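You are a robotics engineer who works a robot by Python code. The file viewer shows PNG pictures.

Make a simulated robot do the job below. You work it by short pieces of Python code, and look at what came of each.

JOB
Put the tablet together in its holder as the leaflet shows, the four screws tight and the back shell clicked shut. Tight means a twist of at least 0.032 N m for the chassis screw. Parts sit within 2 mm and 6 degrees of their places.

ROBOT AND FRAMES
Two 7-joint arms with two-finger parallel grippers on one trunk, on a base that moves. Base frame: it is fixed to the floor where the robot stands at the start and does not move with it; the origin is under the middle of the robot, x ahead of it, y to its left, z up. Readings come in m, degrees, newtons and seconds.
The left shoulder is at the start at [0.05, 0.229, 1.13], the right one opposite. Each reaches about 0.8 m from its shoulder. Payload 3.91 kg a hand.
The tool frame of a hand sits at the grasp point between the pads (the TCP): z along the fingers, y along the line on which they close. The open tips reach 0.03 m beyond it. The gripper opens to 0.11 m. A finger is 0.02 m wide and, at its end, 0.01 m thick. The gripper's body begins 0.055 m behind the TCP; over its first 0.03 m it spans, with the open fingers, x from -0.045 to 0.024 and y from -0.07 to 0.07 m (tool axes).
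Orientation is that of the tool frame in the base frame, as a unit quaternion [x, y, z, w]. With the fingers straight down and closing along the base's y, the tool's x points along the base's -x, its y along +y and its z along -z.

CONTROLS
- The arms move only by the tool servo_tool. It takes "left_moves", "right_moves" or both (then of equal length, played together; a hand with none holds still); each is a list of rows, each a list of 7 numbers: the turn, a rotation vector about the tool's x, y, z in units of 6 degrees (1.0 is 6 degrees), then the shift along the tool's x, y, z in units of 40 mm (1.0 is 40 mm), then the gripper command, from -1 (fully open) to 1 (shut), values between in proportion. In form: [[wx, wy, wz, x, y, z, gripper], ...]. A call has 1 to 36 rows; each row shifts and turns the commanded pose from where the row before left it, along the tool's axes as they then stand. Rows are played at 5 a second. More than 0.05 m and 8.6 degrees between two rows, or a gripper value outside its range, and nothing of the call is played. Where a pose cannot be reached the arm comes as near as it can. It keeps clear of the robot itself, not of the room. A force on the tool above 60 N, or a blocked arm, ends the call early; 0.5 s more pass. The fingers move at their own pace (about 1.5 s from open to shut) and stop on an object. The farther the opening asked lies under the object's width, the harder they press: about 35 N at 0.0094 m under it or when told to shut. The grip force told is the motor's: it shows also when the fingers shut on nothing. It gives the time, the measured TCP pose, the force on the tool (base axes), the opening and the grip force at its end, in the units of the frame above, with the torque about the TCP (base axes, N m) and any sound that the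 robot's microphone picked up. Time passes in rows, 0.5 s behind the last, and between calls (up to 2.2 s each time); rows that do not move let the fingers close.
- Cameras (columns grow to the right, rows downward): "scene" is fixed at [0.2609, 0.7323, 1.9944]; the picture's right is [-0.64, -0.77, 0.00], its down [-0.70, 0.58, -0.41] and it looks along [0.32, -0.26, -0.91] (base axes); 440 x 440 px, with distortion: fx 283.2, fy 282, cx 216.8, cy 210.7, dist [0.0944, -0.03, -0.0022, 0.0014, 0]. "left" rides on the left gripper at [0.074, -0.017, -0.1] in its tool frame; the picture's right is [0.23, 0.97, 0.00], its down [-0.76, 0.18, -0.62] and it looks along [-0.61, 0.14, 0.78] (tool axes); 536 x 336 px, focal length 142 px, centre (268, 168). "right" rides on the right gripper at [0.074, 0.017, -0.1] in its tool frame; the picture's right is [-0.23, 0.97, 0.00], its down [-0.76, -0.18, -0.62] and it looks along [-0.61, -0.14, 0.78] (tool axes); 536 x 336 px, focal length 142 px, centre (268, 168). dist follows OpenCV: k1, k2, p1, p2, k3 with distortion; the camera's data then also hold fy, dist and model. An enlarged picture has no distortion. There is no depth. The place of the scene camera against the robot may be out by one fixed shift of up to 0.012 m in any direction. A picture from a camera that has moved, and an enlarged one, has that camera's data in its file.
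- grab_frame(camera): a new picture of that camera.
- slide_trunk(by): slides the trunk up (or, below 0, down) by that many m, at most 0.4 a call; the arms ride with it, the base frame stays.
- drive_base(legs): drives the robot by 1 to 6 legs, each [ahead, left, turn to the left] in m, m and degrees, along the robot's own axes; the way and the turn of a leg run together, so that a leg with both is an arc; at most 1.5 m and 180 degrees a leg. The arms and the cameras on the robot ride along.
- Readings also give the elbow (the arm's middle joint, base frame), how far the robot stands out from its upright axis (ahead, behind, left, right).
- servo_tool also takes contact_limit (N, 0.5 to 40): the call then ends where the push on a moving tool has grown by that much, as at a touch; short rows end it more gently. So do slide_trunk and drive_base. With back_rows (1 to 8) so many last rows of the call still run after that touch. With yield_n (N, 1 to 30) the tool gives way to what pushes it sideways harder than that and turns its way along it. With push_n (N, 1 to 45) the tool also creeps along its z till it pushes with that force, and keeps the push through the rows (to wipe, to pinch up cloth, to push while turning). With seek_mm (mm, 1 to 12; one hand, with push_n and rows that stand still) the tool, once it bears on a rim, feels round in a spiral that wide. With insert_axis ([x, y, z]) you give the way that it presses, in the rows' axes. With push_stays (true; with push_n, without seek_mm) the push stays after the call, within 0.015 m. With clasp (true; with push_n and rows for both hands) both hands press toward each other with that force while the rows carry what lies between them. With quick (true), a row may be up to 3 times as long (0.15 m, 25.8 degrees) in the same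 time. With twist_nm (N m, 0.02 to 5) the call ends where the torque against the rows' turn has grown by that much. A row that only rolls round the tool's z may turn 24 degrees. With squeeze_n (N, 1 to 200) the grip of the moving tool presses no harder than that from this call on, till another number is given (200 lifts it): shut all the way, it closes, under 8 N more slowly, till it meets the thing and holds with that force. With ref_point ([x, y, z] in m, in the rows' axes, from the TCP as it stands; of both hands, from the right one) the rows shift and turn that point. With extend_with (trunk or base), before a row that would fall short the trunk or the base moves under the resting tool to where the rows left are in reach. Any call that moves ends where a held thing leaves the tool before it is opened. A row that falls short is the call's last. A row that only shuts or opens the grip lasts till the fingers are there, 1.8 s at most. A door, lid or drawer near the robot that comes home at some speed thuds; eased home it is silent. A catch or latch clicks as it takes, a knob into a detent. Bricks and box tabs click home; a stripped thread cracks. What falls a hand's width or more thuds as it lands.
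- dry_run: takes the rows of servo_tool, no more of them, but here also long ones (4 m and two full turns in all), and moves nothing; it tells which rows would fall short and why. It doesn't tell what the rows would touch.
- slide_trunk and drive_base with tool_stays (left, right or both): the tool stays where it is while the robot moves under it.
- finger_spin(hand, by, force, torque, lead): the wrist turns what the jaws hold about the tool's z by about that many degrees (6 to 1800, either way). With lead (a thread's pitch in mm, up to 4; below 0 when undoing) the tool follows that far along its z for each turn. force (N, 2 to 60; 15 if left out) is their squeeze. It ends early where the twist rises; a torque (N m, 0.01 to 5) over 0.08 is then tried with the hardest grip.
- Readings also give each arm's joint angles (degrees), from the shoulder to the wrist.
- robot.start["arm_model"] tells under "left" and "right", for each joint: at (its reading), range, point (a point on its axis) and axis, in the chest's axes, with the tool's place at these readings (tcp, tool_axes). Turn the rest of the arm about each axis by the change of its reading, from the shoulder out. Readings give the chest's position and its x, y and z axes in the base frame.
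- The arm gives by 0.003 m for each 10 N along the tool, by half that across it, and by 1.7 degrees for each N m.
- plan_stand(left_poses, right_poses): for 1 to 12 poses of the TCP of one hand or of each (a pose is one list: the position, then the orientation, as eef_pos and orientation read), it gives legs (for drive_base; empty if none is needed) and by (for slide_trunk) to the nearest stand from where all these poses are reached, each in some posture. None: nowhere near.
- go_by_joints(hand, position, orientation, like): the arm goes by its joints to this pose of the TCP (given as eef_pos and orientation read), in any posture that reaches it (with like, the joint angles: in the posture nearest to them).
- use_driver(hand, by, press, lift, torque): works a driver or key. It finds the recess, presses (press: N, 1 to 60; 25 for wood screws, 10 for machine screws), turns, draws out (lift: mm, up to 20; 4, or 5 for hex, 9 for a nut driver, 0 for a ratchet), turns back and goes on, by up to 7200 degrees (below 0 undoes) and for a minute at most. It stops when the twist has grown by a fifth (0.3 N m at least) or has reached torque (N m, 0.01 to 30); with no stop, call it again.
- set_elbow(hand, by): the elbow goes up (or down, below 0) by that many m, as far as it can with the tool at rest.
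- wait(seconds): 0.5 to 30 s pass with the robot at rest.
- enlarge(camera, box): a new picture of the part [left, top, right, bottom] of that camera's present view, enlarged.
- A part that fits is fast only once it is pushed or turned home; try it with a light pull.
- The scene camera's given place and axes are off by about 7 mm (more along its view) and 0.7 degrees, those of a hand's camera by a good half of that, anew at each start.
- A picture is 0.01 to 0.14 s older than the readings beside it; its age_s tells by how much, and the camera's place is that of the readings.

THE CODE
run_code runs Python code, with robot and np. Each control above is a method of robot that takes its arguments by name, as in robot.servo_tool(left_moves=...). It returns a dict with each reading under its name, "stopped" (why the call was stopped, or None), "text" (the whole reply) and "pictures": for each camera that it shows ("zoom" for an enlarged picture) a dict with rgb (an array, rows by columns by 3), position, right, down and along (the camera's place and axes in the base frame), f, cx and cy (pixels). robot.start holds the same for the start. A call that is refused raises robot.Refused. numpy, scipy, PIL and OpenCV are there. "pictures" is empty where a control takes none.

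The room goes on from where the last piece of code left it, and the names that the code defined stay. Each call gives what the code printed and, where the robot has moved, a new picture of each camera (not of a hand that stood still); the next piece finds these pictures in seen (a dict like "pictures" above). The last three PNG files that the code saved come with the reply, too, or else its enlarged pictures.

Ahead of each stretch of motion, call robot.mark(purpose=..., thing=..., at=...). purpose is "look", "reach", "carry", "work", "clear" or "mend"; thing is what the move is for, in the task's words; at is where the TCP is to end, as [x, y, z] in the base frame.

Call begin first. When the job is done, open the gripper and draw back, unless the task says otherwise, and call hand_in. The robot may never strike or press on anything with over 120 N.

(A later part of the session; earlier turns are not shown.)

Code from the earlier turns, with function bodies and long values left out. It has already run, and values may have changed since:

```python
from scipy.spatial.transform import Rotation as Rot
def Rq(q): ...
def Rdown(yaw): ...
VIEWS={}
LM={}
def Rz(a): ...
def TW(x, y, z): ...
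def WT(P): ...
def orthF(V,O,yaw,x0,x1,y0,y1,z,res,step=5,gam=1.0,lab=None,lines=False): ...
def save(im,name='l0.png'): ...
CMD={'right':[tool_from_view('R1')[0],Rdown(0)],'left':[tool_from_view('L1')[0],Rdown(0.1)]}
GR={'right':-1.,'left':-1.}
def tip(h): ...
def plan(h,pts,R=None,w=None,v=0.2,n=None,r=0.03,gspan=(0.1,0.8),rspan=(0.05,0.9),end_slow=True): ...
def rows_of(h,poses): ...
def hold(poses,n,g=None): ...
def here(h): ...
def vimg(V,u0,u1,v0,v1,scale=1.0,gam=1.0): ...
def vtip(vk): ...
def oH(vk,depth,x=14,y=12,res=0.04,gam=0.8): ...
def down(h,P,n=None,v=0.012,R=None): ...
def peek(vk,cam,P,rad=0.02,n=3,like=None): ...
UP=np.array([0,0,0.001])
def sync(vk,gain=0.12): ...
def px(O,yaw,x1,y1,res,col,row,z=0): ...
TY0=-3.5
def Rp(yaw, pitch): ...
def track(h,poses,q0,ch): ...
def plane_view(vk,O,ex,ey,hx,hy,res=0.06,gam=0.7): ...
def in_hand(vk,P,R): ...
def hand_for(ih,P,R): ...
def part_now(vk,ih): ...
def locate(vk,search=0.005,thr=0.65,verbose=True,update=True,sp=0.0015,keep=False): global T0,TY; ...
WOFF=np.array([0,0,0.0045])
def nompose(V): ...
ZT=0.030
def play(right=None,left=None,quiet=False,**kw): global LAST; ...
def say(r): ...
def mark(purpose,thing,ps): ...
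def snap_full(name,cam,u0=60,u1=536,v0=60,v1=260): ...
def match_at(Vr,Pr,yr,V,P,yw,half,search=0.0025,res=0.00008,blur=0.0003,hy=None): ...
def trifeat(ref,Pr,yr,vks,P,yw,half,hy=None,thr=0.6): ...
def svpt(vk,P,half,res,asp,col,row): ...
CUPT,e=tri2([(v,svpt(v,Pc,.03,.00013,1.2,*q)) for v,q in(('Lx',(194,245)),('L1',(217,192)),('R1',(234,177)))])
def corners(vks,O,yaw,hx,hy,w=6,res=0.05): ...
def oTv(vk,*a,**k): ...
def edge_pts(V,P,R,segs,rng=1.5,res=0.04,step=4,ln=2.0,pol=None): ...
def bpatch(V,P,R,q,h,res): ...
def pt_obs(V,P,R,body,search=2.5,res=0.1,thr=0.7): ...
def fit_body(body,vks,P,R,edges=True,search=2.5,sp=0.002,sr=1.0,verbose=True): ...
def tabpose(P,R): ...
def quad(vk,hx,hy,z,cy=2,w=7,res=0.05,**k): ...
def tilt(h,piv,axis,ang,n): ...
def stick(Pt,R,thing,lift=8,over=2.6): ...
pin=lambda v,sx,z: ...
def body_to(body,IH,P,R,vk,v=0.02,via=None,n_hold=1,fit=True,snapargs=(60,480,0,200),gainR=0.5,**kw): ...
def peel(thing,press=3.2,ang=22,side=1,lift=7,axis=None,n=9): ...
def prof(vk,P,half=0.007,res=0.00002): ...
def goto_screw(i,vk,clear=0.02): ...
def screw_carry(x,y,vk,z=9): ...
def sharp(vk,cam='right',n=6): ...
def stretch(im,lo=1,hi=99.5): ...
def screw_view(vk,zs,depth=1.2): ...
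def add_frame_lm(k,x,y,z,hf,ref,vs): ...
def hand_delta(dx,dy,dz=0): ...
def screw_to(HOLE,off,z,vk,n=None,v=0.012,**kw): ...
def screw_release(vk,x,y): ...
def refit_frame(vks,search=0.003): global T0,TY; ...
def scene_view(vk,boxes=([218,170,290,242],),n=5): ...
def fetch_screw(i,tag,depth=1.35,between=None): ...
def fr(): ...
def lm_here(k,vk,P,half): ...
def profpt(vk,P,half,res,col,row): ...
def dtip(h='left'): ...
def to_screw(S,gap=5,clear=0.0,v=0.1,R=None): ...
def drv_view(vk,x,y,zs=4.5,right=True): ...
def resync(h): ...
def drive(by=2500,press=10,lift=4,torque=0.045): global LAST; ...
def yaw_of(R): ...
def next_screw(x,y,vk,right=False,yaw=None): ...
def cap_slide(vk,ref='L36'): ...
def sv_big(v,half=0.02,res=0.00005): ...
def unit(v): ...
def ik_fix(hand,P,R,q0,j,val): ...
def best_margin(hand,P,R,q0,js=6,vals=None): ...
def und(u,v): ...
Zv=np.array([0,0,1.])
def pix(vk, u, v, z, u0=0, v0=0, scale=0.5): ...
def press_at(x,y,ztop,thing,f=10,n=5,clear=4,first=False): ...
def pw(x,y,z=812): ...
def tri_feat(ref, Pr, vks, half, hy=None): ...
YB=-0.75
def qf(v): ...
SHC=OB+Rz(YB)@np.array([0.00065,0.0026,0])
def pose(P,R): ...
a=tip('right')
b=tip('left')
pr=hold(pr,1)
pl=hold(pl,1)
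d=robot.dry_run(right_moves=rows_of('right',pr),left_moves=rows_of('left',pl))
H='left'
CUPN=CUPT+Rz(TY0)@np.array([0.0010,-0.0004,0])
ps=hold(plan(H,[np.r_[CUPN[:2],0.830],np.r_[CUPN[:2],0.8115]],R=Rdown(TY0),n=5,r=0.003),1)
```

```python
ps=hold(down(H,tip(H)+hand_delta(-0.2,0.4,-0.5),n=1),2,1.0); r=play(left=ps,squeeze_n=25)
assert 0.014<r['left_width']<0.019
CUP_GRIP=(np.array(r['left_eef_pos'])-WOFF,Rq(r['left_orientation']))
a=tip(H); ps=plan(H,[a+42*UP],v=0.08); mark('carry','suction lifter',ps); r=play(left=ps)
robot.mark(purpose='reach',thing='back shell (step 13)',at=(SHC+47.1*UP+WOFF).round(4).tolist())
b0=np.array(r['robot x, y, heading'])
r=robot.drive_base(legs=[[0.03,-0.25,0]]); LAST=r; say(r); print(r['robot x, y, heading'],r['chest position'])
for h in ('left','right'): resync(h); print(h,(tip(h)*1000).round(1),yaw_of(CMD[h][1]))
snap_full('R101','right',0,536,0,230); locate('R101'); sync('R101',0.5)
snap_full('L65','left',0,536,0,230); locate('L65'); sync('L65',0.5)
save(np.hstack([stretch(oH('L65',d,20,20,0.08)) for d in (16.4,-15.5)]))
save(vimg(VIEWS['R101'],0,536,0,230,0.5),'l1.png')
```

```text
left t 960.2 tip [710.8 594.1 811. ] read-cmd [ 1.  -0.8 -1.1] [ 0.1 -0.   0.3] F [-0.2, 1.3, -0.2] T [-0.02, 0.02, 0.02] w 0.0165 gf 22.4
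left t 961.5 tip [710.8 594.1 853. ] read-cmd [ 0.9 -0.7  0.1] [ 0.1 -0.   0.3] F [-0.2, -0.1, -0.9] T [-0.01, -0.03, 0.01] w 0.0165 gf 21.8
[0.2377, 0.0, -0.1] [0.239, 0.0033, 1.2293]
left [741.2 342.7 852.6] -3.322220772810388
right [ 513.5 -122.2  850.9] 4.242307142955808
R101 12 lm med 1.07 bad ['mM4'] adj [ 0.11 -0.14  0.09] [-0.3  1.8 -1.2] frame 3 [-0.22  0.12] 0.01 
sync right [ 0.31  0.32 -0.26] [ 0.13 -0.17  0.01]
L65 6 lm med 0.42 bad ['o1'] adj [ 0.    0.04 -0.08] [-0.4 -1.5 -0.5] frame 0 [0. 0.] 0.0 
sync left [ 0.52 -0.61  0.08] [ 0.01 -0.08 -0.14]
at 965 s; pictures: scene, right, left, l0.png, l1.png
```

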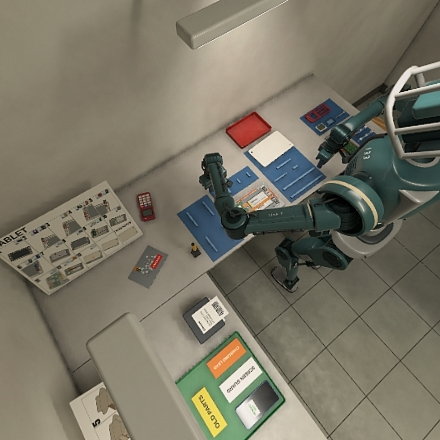

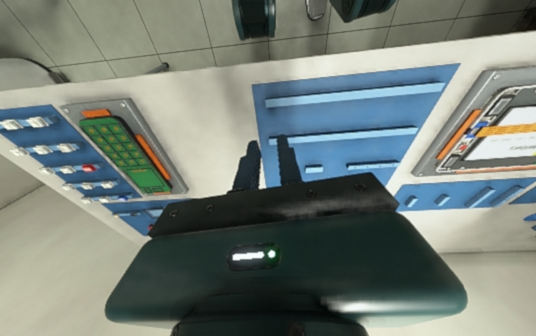

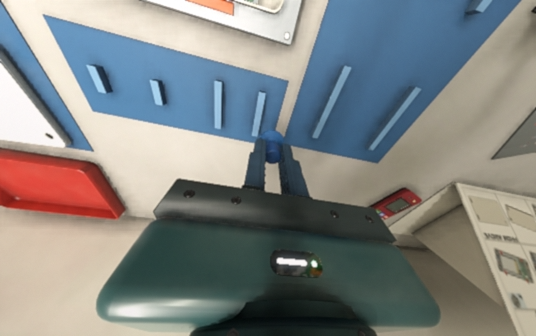

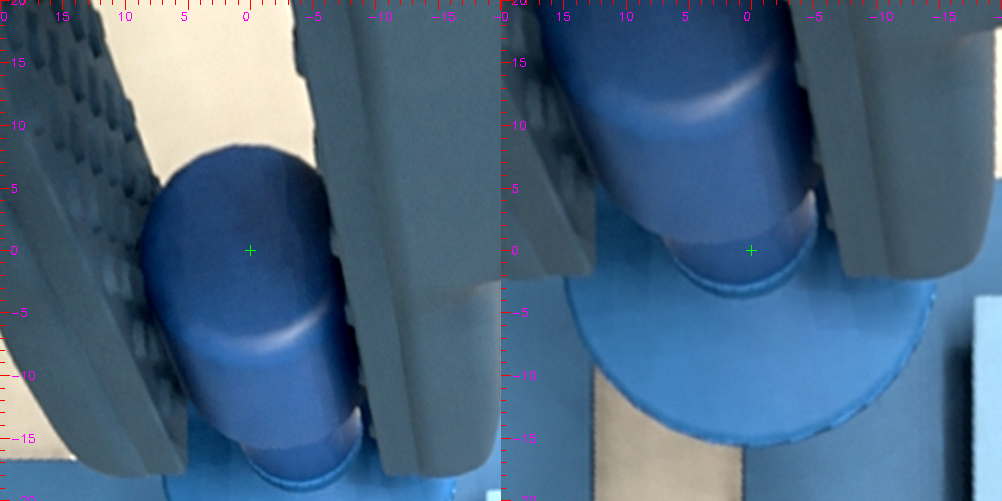

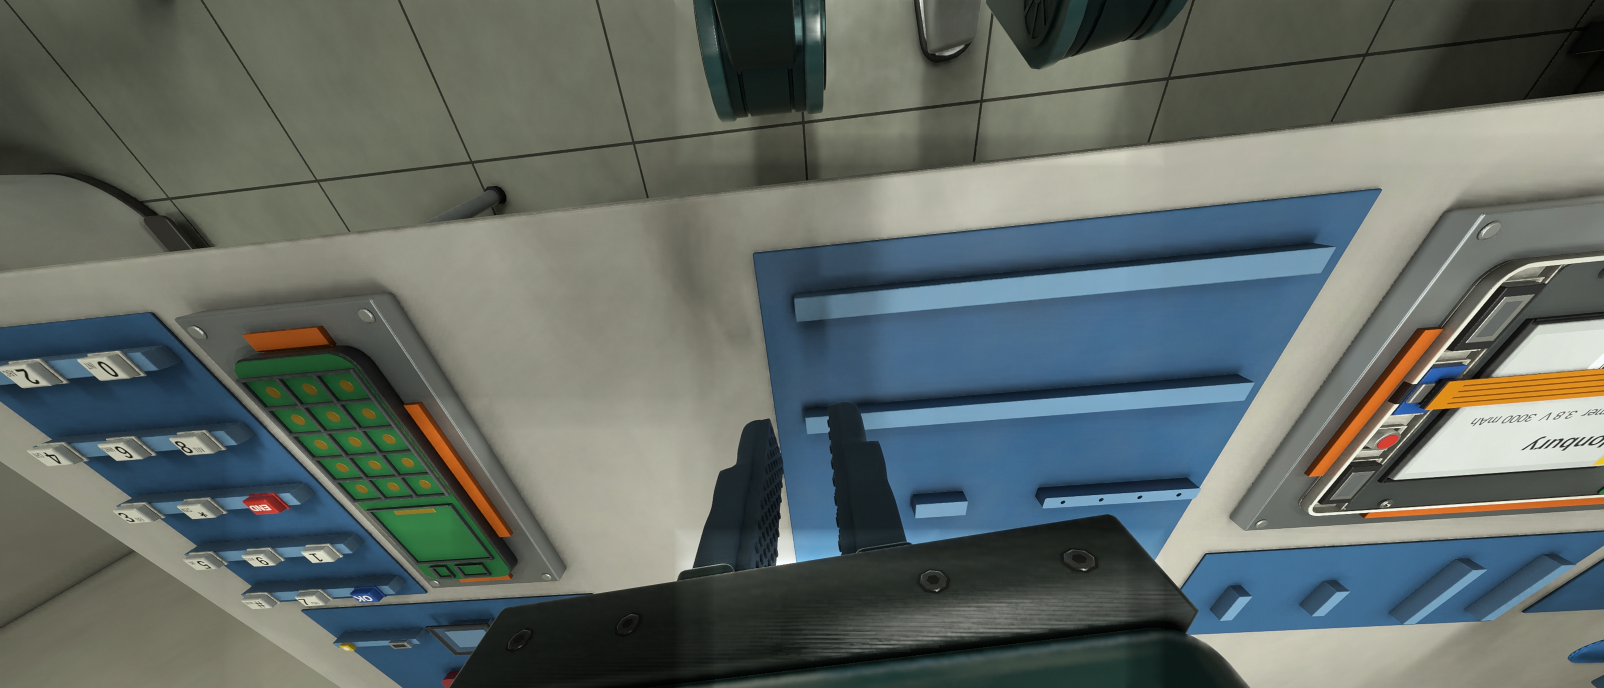

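```python
a=tip(H); Pt=SHC+26*UP
ps=hold(plan(H,[[Pt[0],Pt[1],a[2]],Pt],R=Rdown(YB),v=0.18,r=0.04),1)
d=robot.dry_run(left_moves=rows_of(H,ps)); print(d['text']); assert 'every row' in d['text']
mark('reach','back shell (step 13)',ps); r=play(left=ps); print(r['left_joint angles'])
snap_full('L66','left',0,536,0,230); locate('L66',update=False); print((vtip('L66')[0]-SHC)@Rz(YB)*1000)
save(orthF(VIEWS['L66'],SHC,YB,-75,70,-115,115,0,0.16,step=10))
peek('Rx','right',TW(0,-85,3),0.06,like='R101',n=4)
save(stretch(oTv('Rx',-64,64,-104,-60,2.5,0.1,step=10)).transpose(1,0,2)[::-1].copy(),'l1.png')
```

```text
every row is in reach
left t 968.2 tip [751.2 -44.9 833.6] read-cmd [-0.8 -1.   0.3] [ 0.2 -0.  -0.1] F [-0.4, -0.7, 0.0] T [-0.01, 0.02, 0.02] w 0.0165 gf 22.6
[66.7, -3.8, -84.0, 52.4, 66.9, -81.8, 56.0]
L66 3 lm med 0.26 bad [] adj [-0.03  0.01 -0.07] [-1.2 -0.1  0.2] frame 0 [0. 0.] 0.0 
[-0.39227746 -0.41570899 26.13182716]
at 968 s; pictures: scene, left, l0.png, l1.png
```

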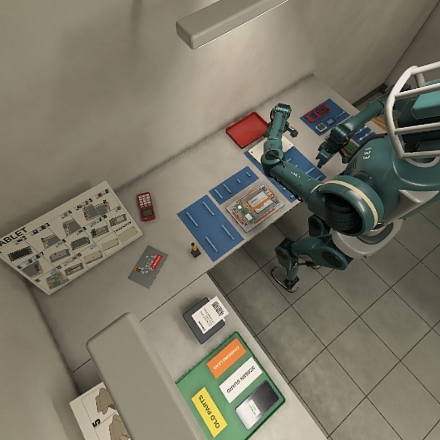

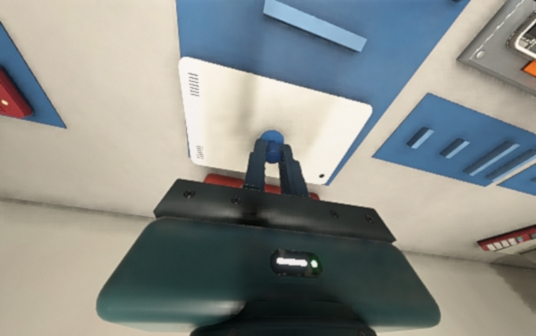

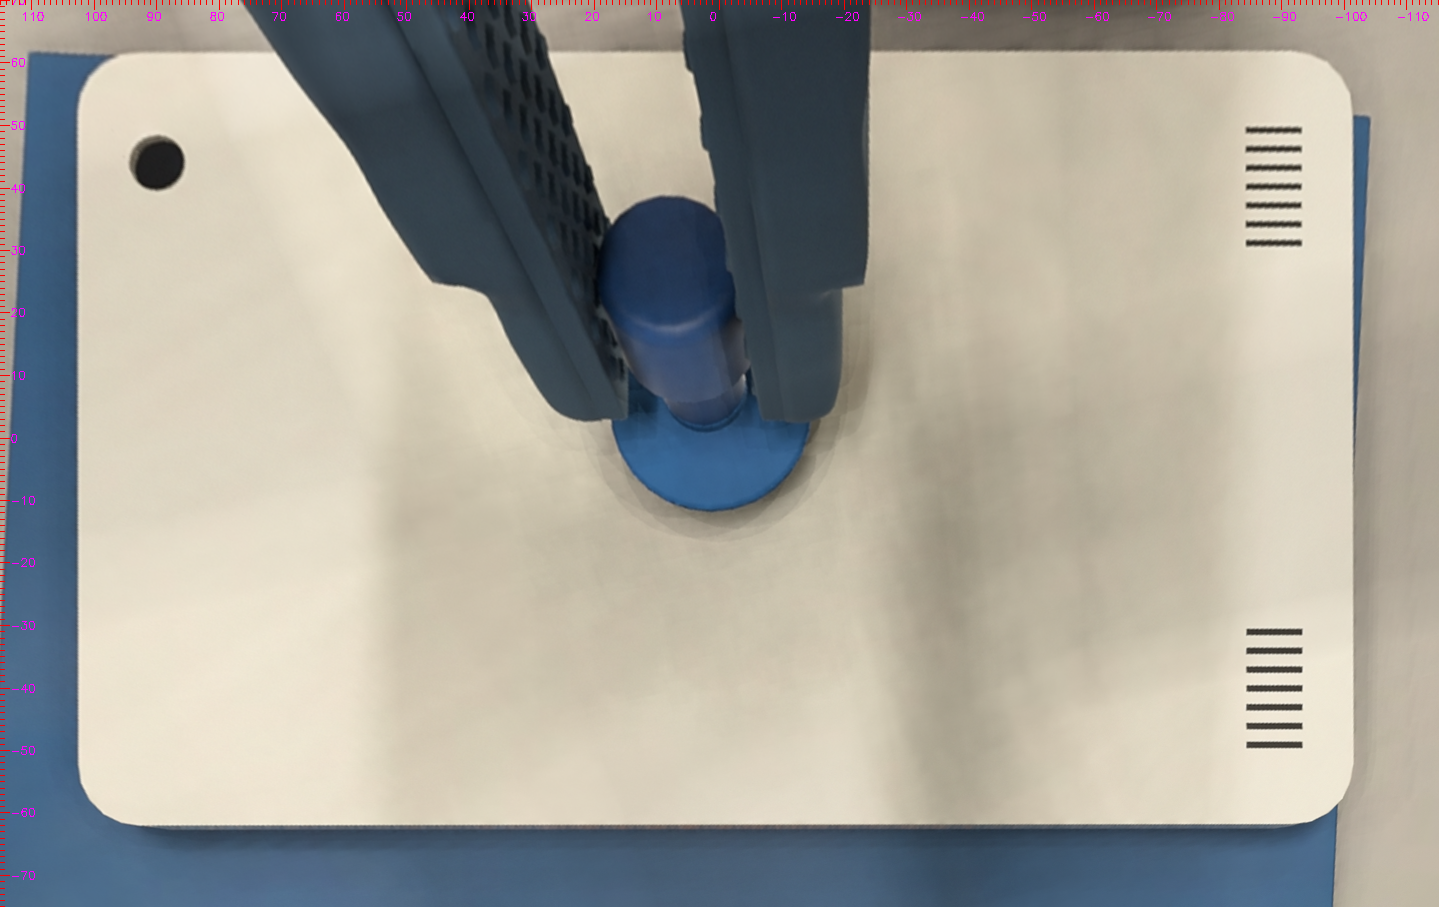

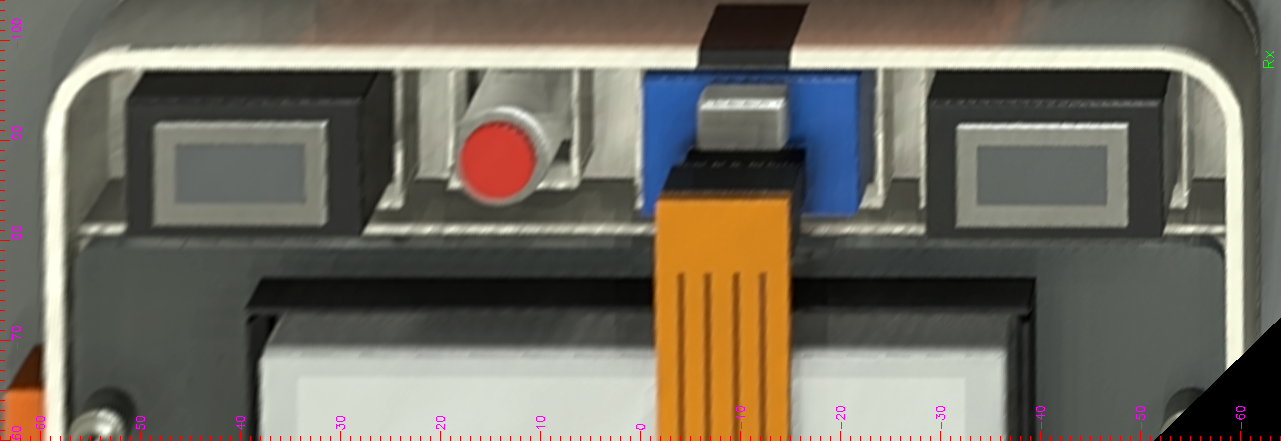

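```python
sync('L66',0.3)
hx,hy=61.85,101.8
SHELL=dict(pts=[],segs=[(hx,-90,hx,-30,0),(hx,78,hx,90,0),(-hx,-90,-hx,90,0),(-50,hy,50,hy,0),(-50,-hy,50,-hy,0)],h=5)
Pb,Rb=fit_body(SHELL,['L66'],SHC,Rz(YB),sp=0.001,sr=0.3)
SHELL.update(ref='L66',pose=(Pb,Rb),pts=[(44.1,89.3,0),(48,-86,0),(32,-92,0),(-32,-86,0),(-48,-92,0),(-48,-85,0)],h=5.5)
r=stick(SHC+Rz(YB)@np.array([0.0005,0.0005,0.0174]),Rdown(YB),'back shell (step 13)',lift=10,over=2.6)
snap_full('L67','left',0,536,0,230); locate('L67',update=False)
Pq,Rq_=fit_body(SHELL,['L67'],SHC+10*UP,Rz(YB),sp=0.003,sr=1.0); print((Pq-SHC)*1000)
IHS=in_hand('L67',Pq,Rq_); print(IHS[0]*1000,np.degrees(Rot.from_matrix(np.diag([-1.,1,-1])@IHS[1]).as_rotvec()))
save(plane_view('L67',Pq,Rq_[:,0],Rq_[:,1],70,112,0.16,gam=1))
```

```text
sync left [-0.4  -0.41  0.13] [ 0.12 -0.05 -0.11]
fit [(0, 113)] med 0.14 moved [-0.1   0.44  0.37] [0.11 0.06 0.07] sd [0.02 0.08 0.04] [0.08 0.06 0.02]
left t 969.9 tip [751.7 -44.4 822.4] read-cmd [0.1 0.3 1.4] [ 0.2 -0.1 -0.1] F [0.4, 1.4, 3.6] T [0.04, 0.01, -0.01] w 0.0165 gf 22.9
left t 971.0 tip [751.7 -44.4 835. ] read-cmd [-1.2  1.6  0.6] [ 0.1 -0.  -0.1] F [0.6, -0.3, -1.0] T [-0.01, -0.01, 0.0] w 0.0165 gf 22.9
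L67 3 lm med 0.4 bad [] adj [-0.05  0.01 -0.09] [-1.2  0.4  1.2] frame 0 [0. 0.] 0.0 
fit [(6, 113)] med 0.15 moved [-0.5   0.25  1.39] [0.12 0.11 0.11] sd [0.02 0.05 0.03] [0.05 0.05 0.02]
[-0.50384223  0.24522747 11.39280458]
[ 0.25671563 -0.72942113 16.03575208] [0.00196961 0.11568701 0.18861901]
at 971 s; pictures: scene, l0.png
```

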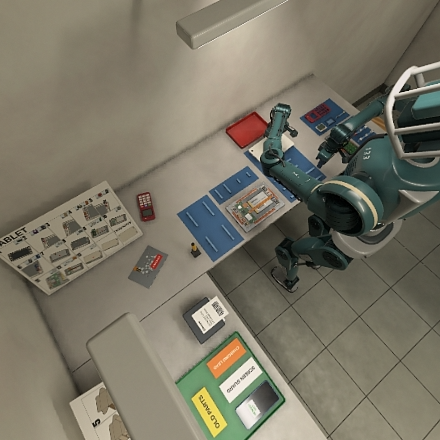

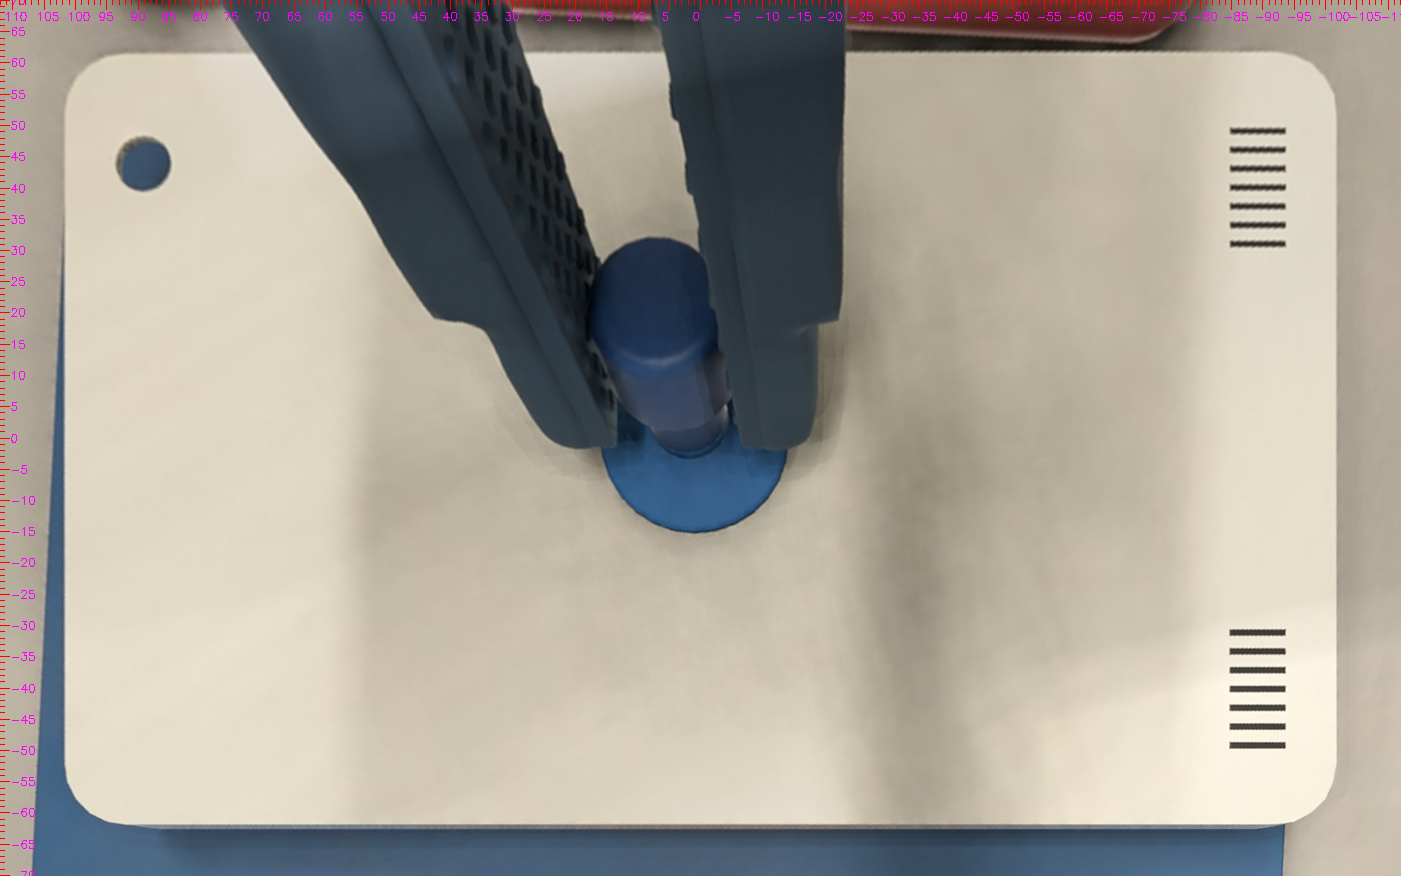

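```python
sync('L67',0.3)
Pt,Rt=hand_for(IHS,TW(0.1,2.15,22),Rz(TY)); a=tip(H)
ps=hold(plan(H,[[a[0],a[1],0.862],[0.70,0.14,0.862],[Pt[0],Pt[1],0.862],Pt],R=Rt,v=0.15,r=0.06),1)
d=robot.dry_run(left_moves=rows_of(H,ps)); print(len(ps),d['text']); assert 'every row' in d['text']
mark('carry','back shell (step 13)',ps); r=play(left=ps)
snap_full('L68','left',0,536,0,230); locate('L68',update=False); sync('L68',0.5)
snap_full('R102','right',0,536,0,230); locate('R102',update=False)
Pq,Rq_=part_now('L68',IHS); Pq,Rq_=fit_body(SHELL,['L68'],Pq,Rq_,sp=0.001,sr=0.4); print(tabpose(Pq,Rq_))
save(vimg(VIEWS['L68'],60,480,0,200,0.6))
peek('Rx','right',TW(0,-90,8),0.075,like='R102',n=3)
save(stretch(plane_view('Rx',TW(0,-99.65,0),Zv,-Rz(TY)[:,0],28,70,0.09)),'l1.png')
```

```text
sync left [-0.74  0.44  0.03] [ 0.12 -0.   -0.08]
20 every row is in reach
left t 975.1 tip [568.9 235.6 849.1] read-cmd [-0.5  0.2 -1.6] [0.  0.1 0. ] F [0.4, 0.9, -0.4] T [-0.03, 0.0, -0.01] w 0.0165 gf 23.0
L68 14 lm med 1.25 bad [] adj [-0.04 -0.03 -0.04] [-1.2  0.6  0.3] frame 0 [0. 0.] 0.0 
sync left [ 0.87 -0.15 -1.28] [-0.11  0.13 -0.04]
R102 11 lm med 0.89 bad [] adj [ 0.09 -0.17  0.09] [-0.4  1.7 -1.2] frame 2 [-0.09  0.03] -0.1 
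fit [(6, 113)] med 0.15 moved [ 0.04 -0.06 -0.14] [-0.02 -0.01 -0.01] sd [0.02 0.05 0.03] [0.04 0.05 0.02]
(array([ 0.99,  1.96, 20.58]), array([-0.13,  0.11, -0.05]))
at 975 s; pictures: scene, left, l0.png, l1.png
```

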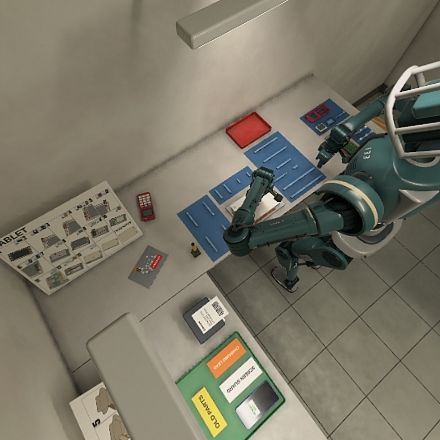

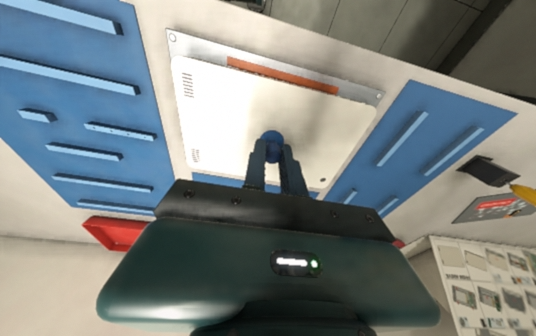

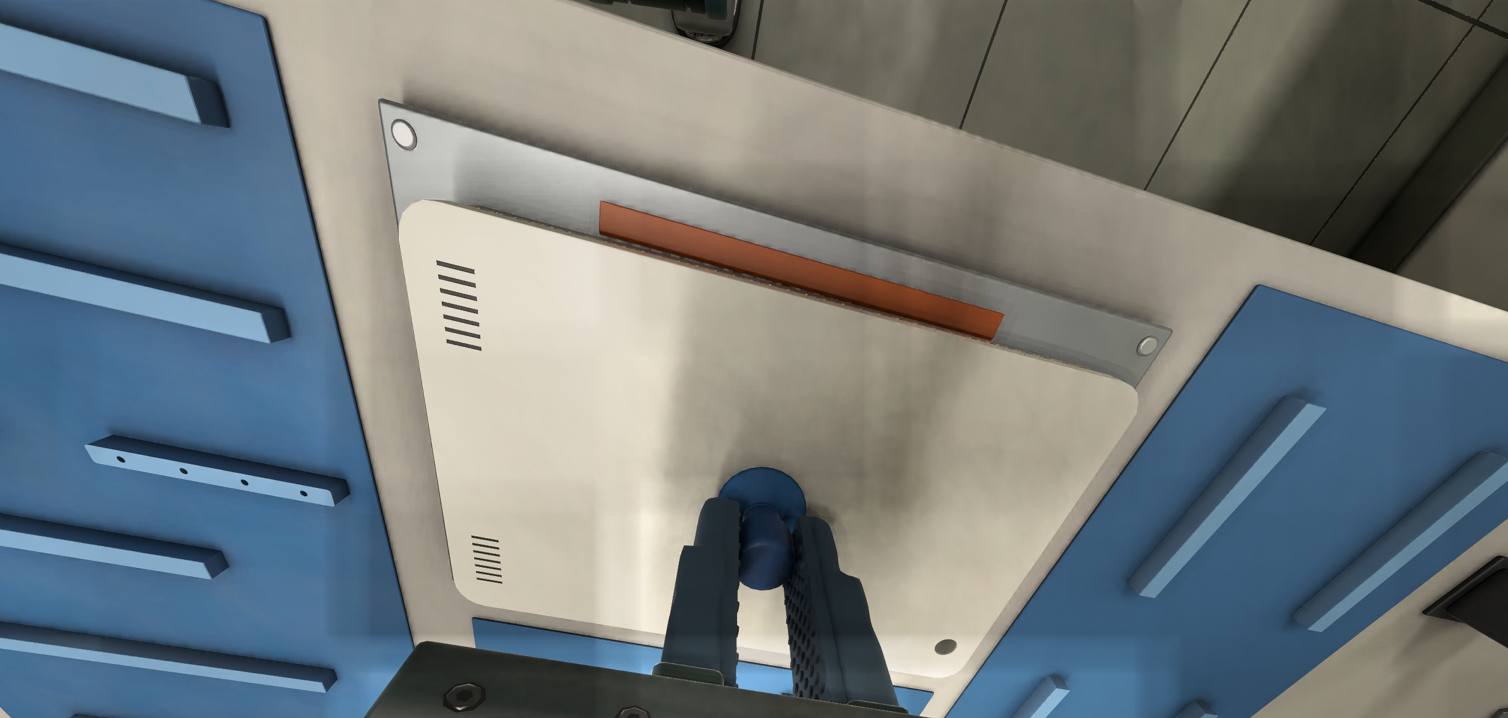

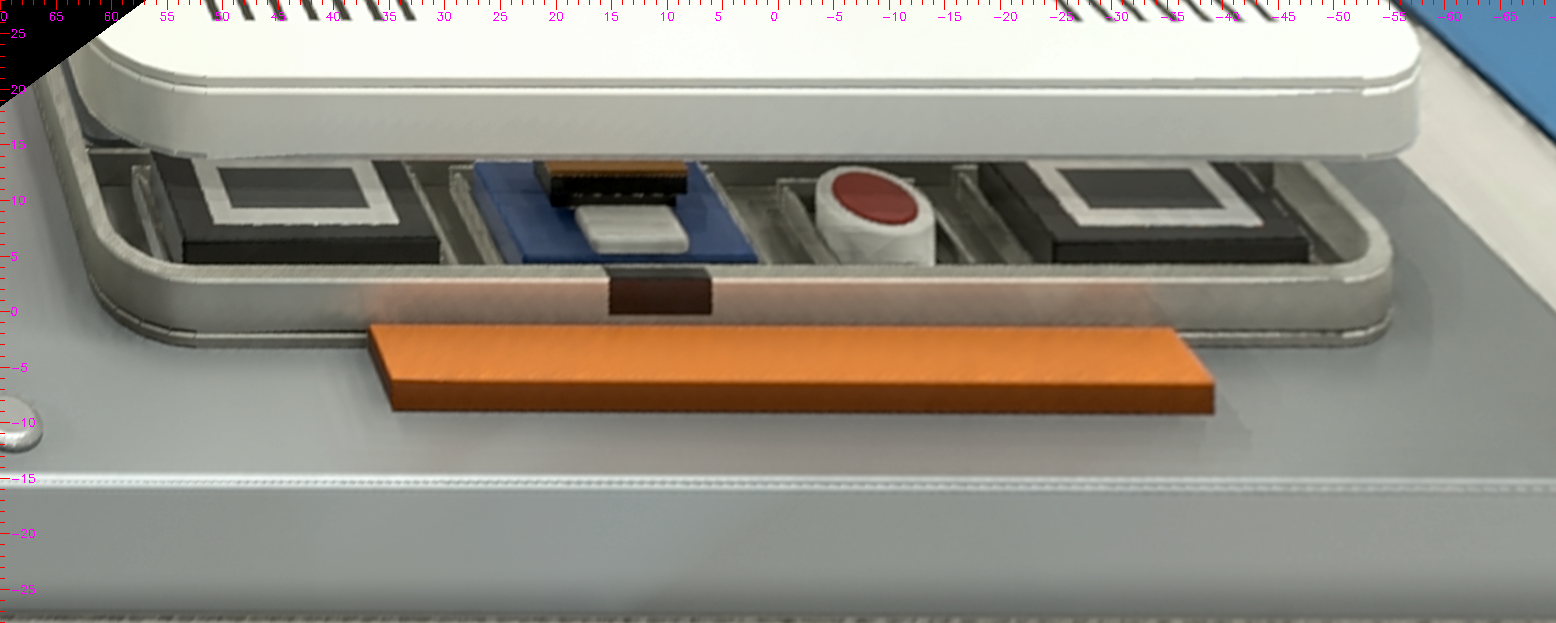

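```python
FR=dict(pts=[],segs=[(-60.0,-88,-60.0,92,1.72),(-58.3,-88,-58.3,92,1.72),(-50,102.3,-48,102.3,1.72),(-38,102.3,50,102.3,1.72),(-50,-98,-17,-98,1.72),(-3,-98,50,-98,1.72),(60.2,-88,60.2,-62,1.72)])
def rim_strip(v):
    a=[oTv(v,x-3,x+3,y-3,y+3,1.72,0.03,step=1) for x,y in ((-59.2,90),(-59.2,70),(-59.2,-70),(-59.2,-86),(-30,101.4),(40,101.4),(-40,-97.1),(40,-97.1))]
    return stretch(np.hstack(a))
for v in ('R100','R101','R102','L62','L65','R99'): VIEWS[v]['T']=(T0.copy(),TY)
save(np.vstack([rim_strip(v) for v in ('R100','R101','R102','L62','R99')]))
def clamp_strip(v):
    a=[oTv(v,x-3,x+3,y-3,y+3,z,0.03,step=1) for x,y,z in ((-68.5,59,-1.8),(-68.5,-59,-1.8),(-61,59,-1.8),(-61,-59,-1.8))]+[oTv(v,x-4.5,x+4.5,y-4.5,y+4.5,z,0.045,step=1) for x,y,z in (WT(LM[k]['P']).round(1) for k in ('bNL','bNR','bFL','bFR'))]
    return np.hstack([stretch(i) for i in a])
VIEWS['L68']['T']=(T0.copy(),TY)
save(np.vstack([clamp_strip(v) for v in ('R100','L68','L62','R99','R102')]),'l1.png')
```

```text
at 975 s; pictures: l0.png, l1.png
```

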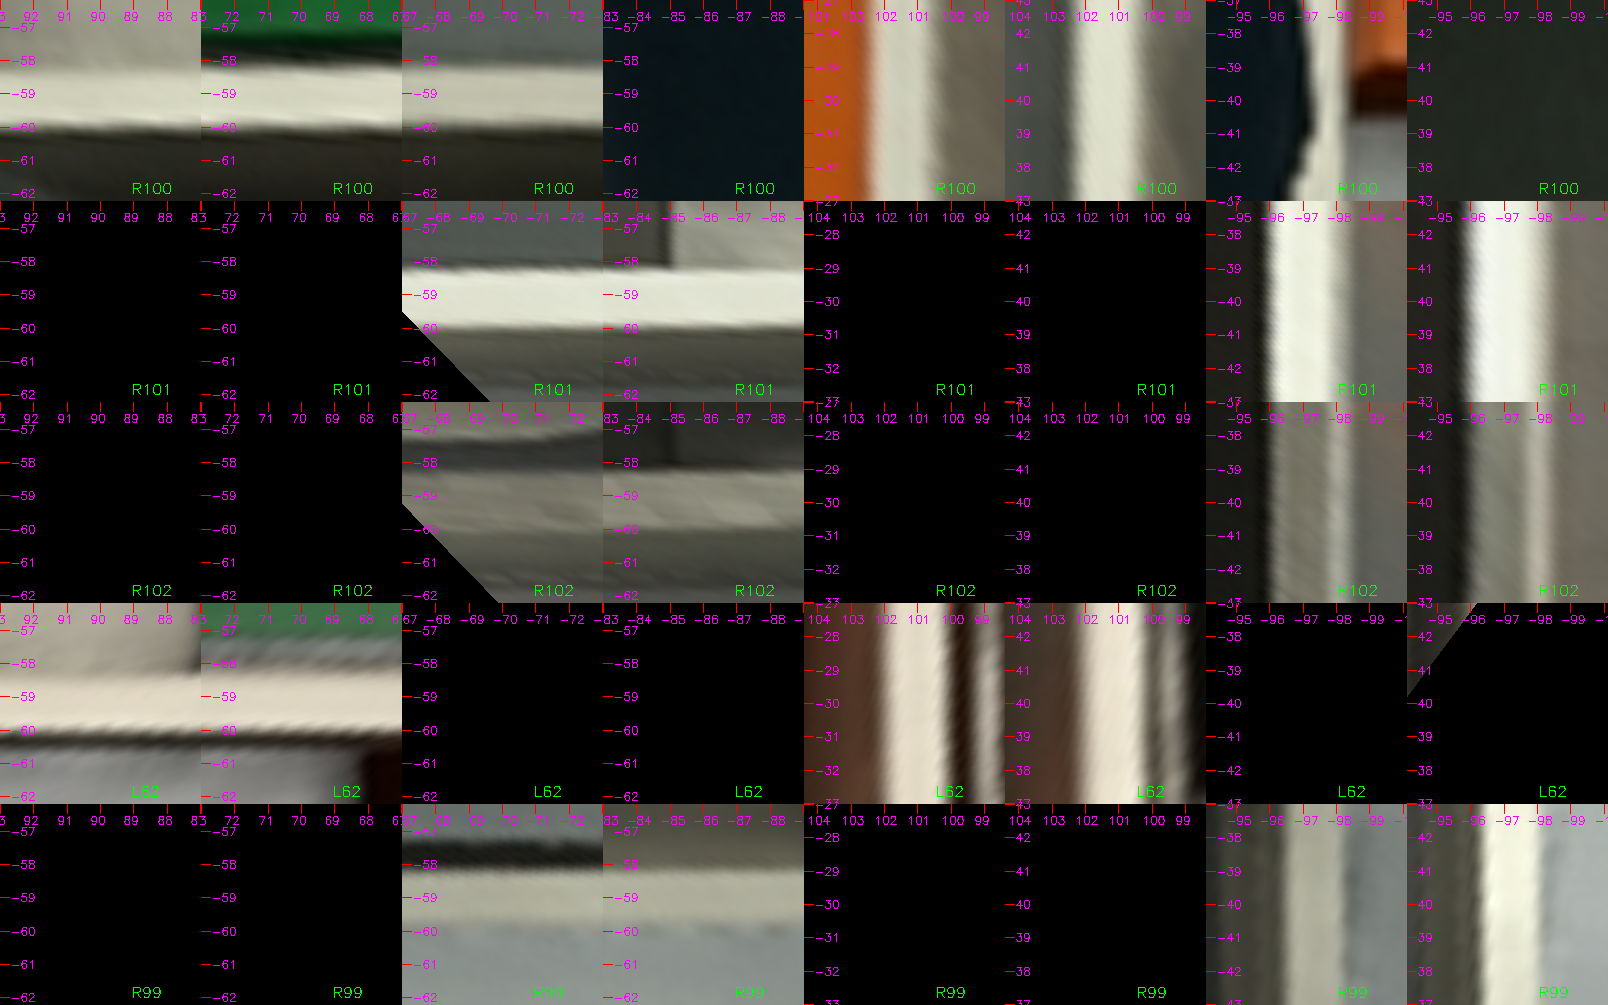

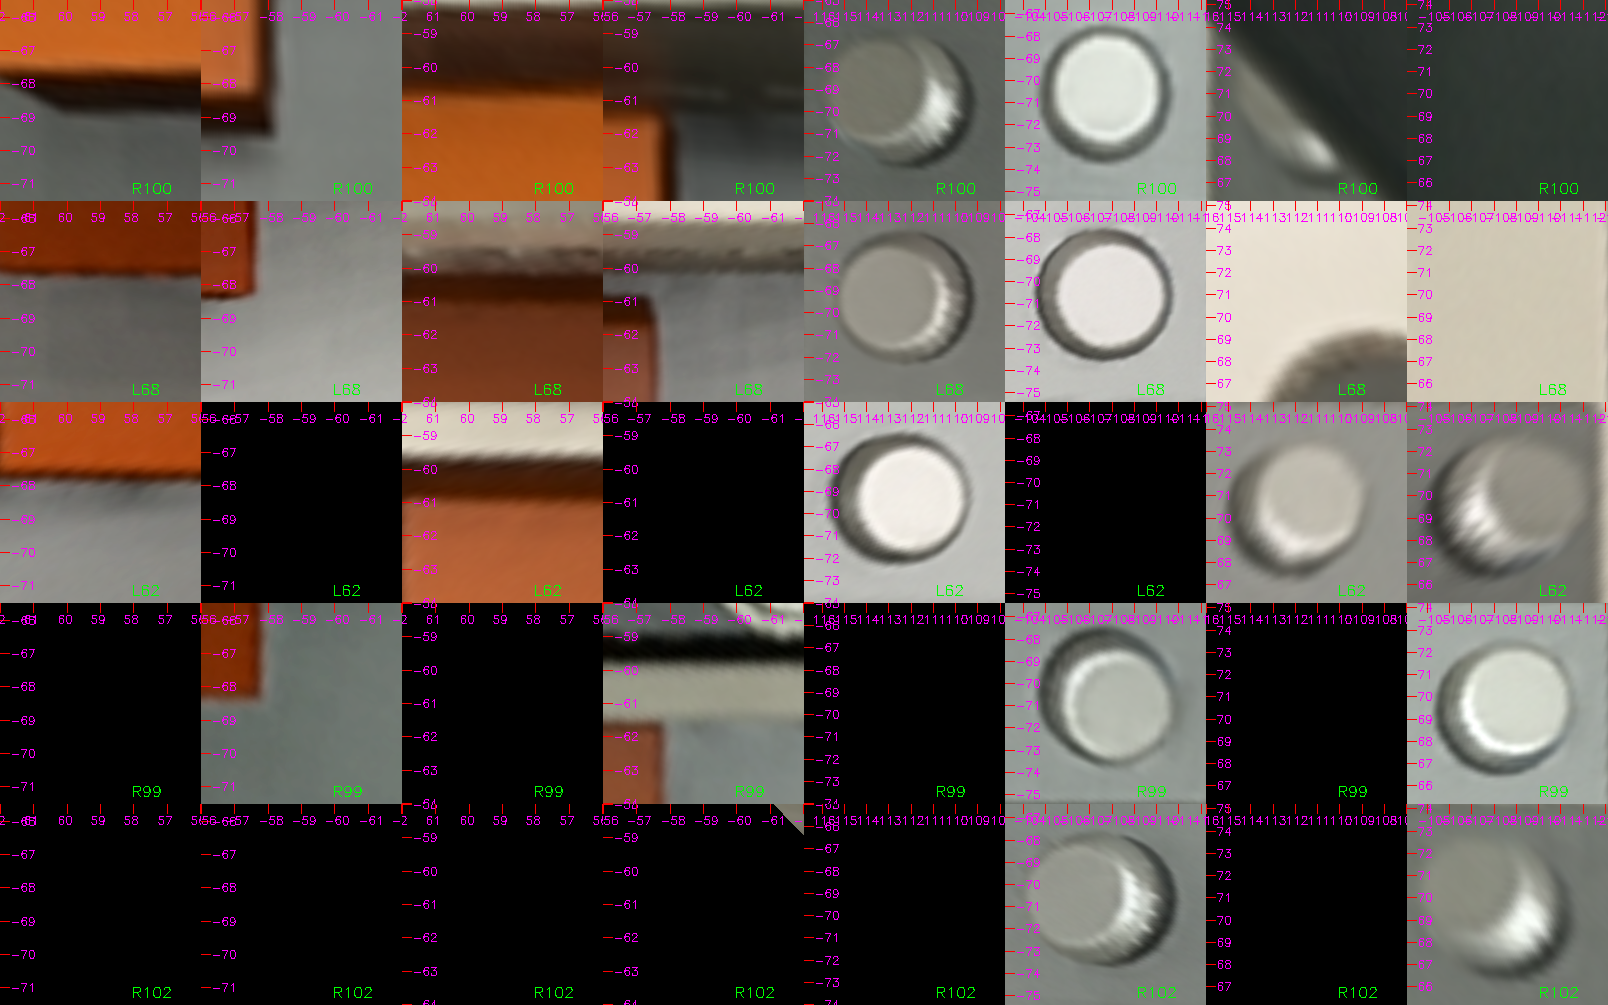

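```python
IHS=in_hand('L68',Pq,Rq_)
SEAT=lambda z:TW(0.05,2.05,z)
def shell_to(z,vk,v=0.02,via=None,gain=0.5,**kw):
    global Pq,Rq_
    Pt,Rt=hand_for(IHS,SEAT(z),Rz(TY))
    ps=hold(plan(H,([Pt+via*UP] if via else [])+[Pt],R=Rt,v=v,r=0.003),1); r=play(left=ps,**kw)
    if r['stopped']: resync(H)
    shell_look(vk,gain); return r
def shell_look(vk,gain=0.5,do_sync=True):
    global Pq,Rq_
    snap_full(vk,H,0,536,0,200); locate(vk,update=False)
    if do_sync: sync(vk,gain)
    Pq,Rq_=part_now(vk,IHS); Pq,Rq_=fit_body(SHELL,[vk],Pq,Rq_,sp=0.001,sr=0.5); print(' shell',*tabpose(Pq,Rq_))
    peek('Rx','right',TW(0,-90,4),0.07,like='R102',n=3)
    save(stretch(plane_view('Rx',TW(0,-99.65,0),Zv,-Rz(TY)[:,0],16,70,0.09)),'l1.png')
mark('carry','back shell (step 13)',here(H))
r=shell_to(10.8,'L69')
```

```text
left t 976.2 tip [568.8 235.5 838.1] read-cmd [ 0.4 -0.2  0.2] [0.1 0.1 0. ] F [-0.5, -0.6, -0.3] T [0.0, -0.02, -0.01] w 0.0165 gf 22.4
L69 14 lm med 1.2 bad [] adj [-0.04 -0.03 -0.01] [ 0.5 -0.2  0. ] frame 0 [0. 0.] 0.0 
sync left [0.04 0.73 0.38] [-0.09  0.07 -0.05]
fit [(6, 113)] med 0.12 moved [-0.01  0.01  0.03] [-0.01  0.01 -0.  ] sd [0.02 0.05 0.03] [0.04 0.05 0.02]
 shell [1.000e-02 2.770e+00 1.121e+01] [-0.1   0.08 -0.05]
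at 976 s; pictures: scene, left, l1.png
```

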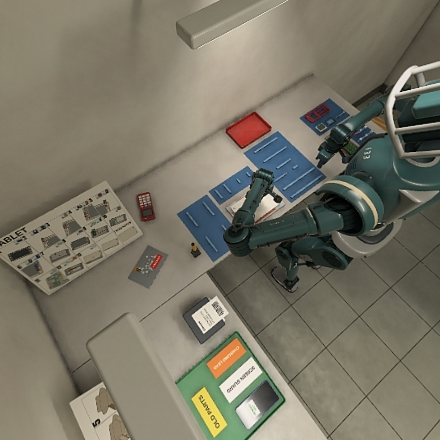

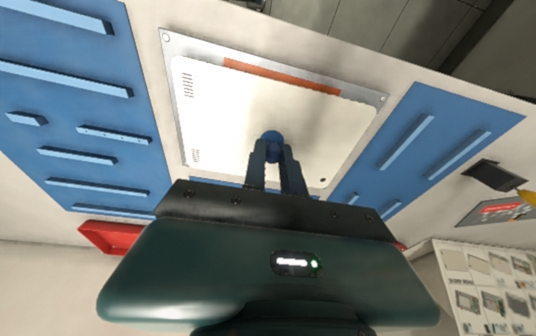

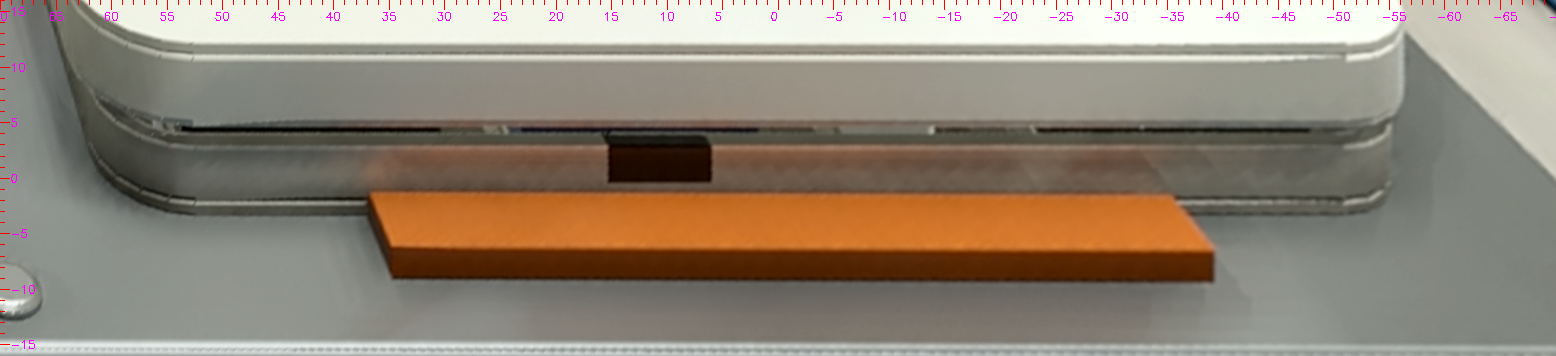

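```python
Pt,Rt=hand_for(IHS,TW(0.05,2.15,5.5),Rz(TY))
ps=hold(plan(H,[Pt+4.8*UP],R=Rt,n=1),1); ps=ps+[(Pt+k*UP-Rt[:,2]*ZT,Rt,GR[H]) for k in (3.6,2.4,1.2,0,0)]
r=play(left=ps,contact_limit=4)
if r['stopped']: resync(H)
shell_look('L70',0.2)
```

```text
left t 978.1 tip [568.8 235.6 832.8] read-cmd [-0.8 -1.4  2.5] [-0.   0.1 -0.1] F [0.9, -0.1, 0.6] T [0.01, -0.03, -0.04] w 0.0165 gf 23.1
>> stopped in row 7 (left hand): the force on the tool changed by as much as was asked; the commanded pose now lies on the row's line, as far along as the tool got
L70 13 lm med 1.06 bad ['blkA'] adj [0.07 0.07 0.01] [-0.2 -0.8  0.1] frame 0 [0. 0.] 0.0 
sync left [ 0.58  0.78 -0.06] [-0.06 -0.01 -0.03]
fit [(6, 113)] med 0.17 moved [-0.04  0.02  0.09] [ 0.17 -0.02 -0.07] sd [0.02 0.05 0.03] [0.04 0.05 0.02]
 shell [-0.27  1.49  8.06] [ 0.11  0.09 -0.19]
at 978 s; pictures: scene, left, l1.png
```

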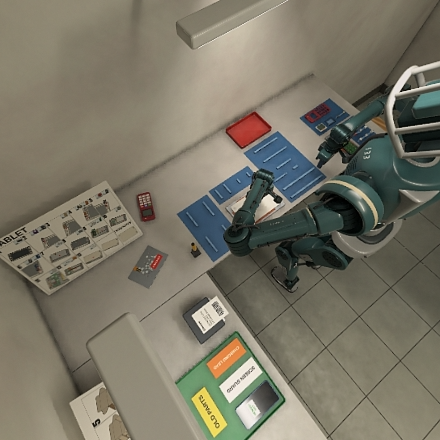

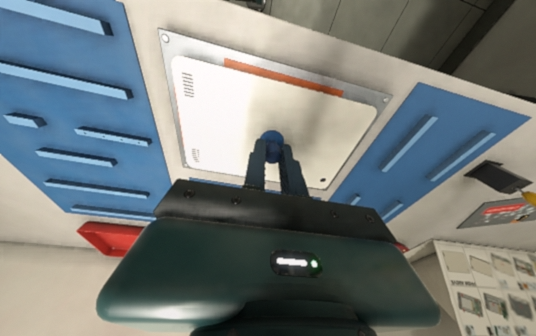

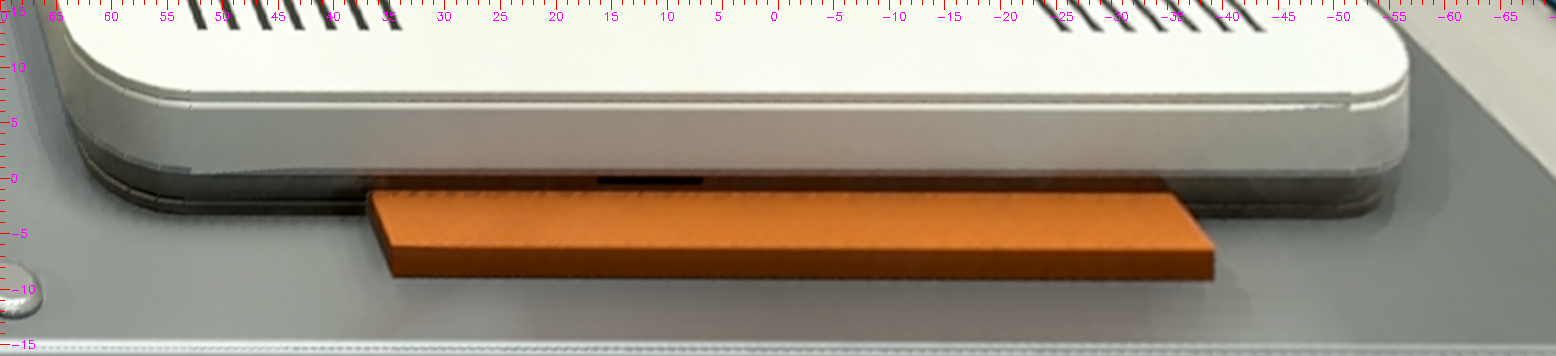

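```python
mark('work','back shell (step 13)',here(H))
r=play(left=here(H)*8,push_n=15)
shell_look('L71',do_sync=False)
```

```text
left t 979.8 tip [568.5 235.  835.2] read-cmd [-0.1 -0.6 -1.6] [ 0.1 -0.   0. ] F [-0.5, 2.3, 15.1] T [0.07, 0.1, 0.01] w 0.0165 gf 22.4
L71 13 lm med 1.01 bad ['blkA'] adj [ 0.02  0.08 -0.08] [-1.5 -0.  -0.8] frame 0 [0. 0.] 0.0 
fit [(6, 113)] med 0.17 moved [-0.05  0.03  0.14] [ 0.07  0.02 -0.07] sd [0.02 0.05 0.03] [0.04 0.05 0.02]
 shell [-0.14  1.37  6.77] [ 0.14  0.1  -0.17]
at 980 s; pictures: scene, l1.png
```

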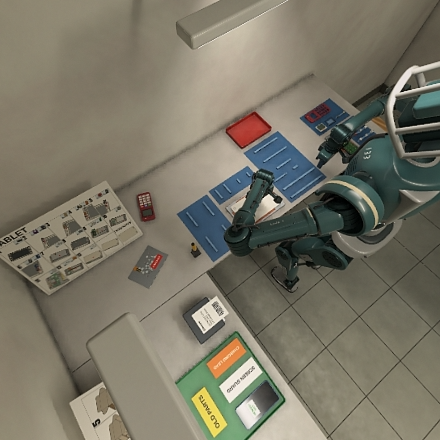

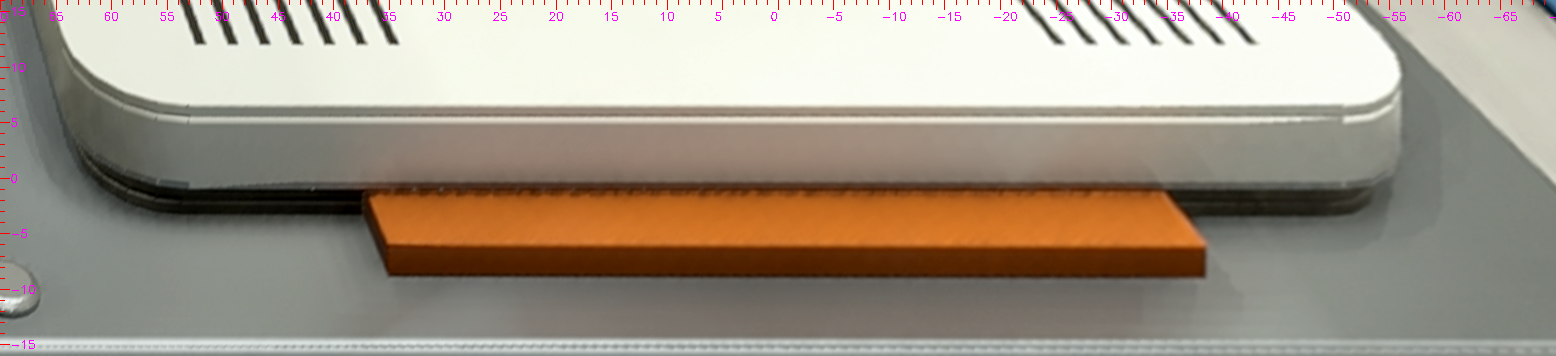

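```python
r=play(left=here(H)*8,push_n=26)
shell_look('L72',do_sync=False)
```

```text
left t 981.7 tip [568.5 235.  835.2] read-cmd [ 0.1 -0.8 -1.7] [ 0.1 -0.1  0.1] F [-3.1, 3.0, 27.3] T [0.14, 0.11, -0.01] w 0.0165 gf 22.2
L72 13 lm med 1.12 bad ['blkA'] adj [ 0.05  0.12 -0.08] [-1.4 -0.1 -0.7] frame 0 [0. 0.] 0.0 
fit [(6, 113)] med 0.15 moved [-0.07  0.04  0.18] [-0.    0.09 -0.07] sd [0.02 0.05 0.03] [0.04 0.05 0.02]
 shell [0.15 1.27 6.69] [ 0.15  0.08 -0.18]
at 982 s; pictures: scene, l1.png
```

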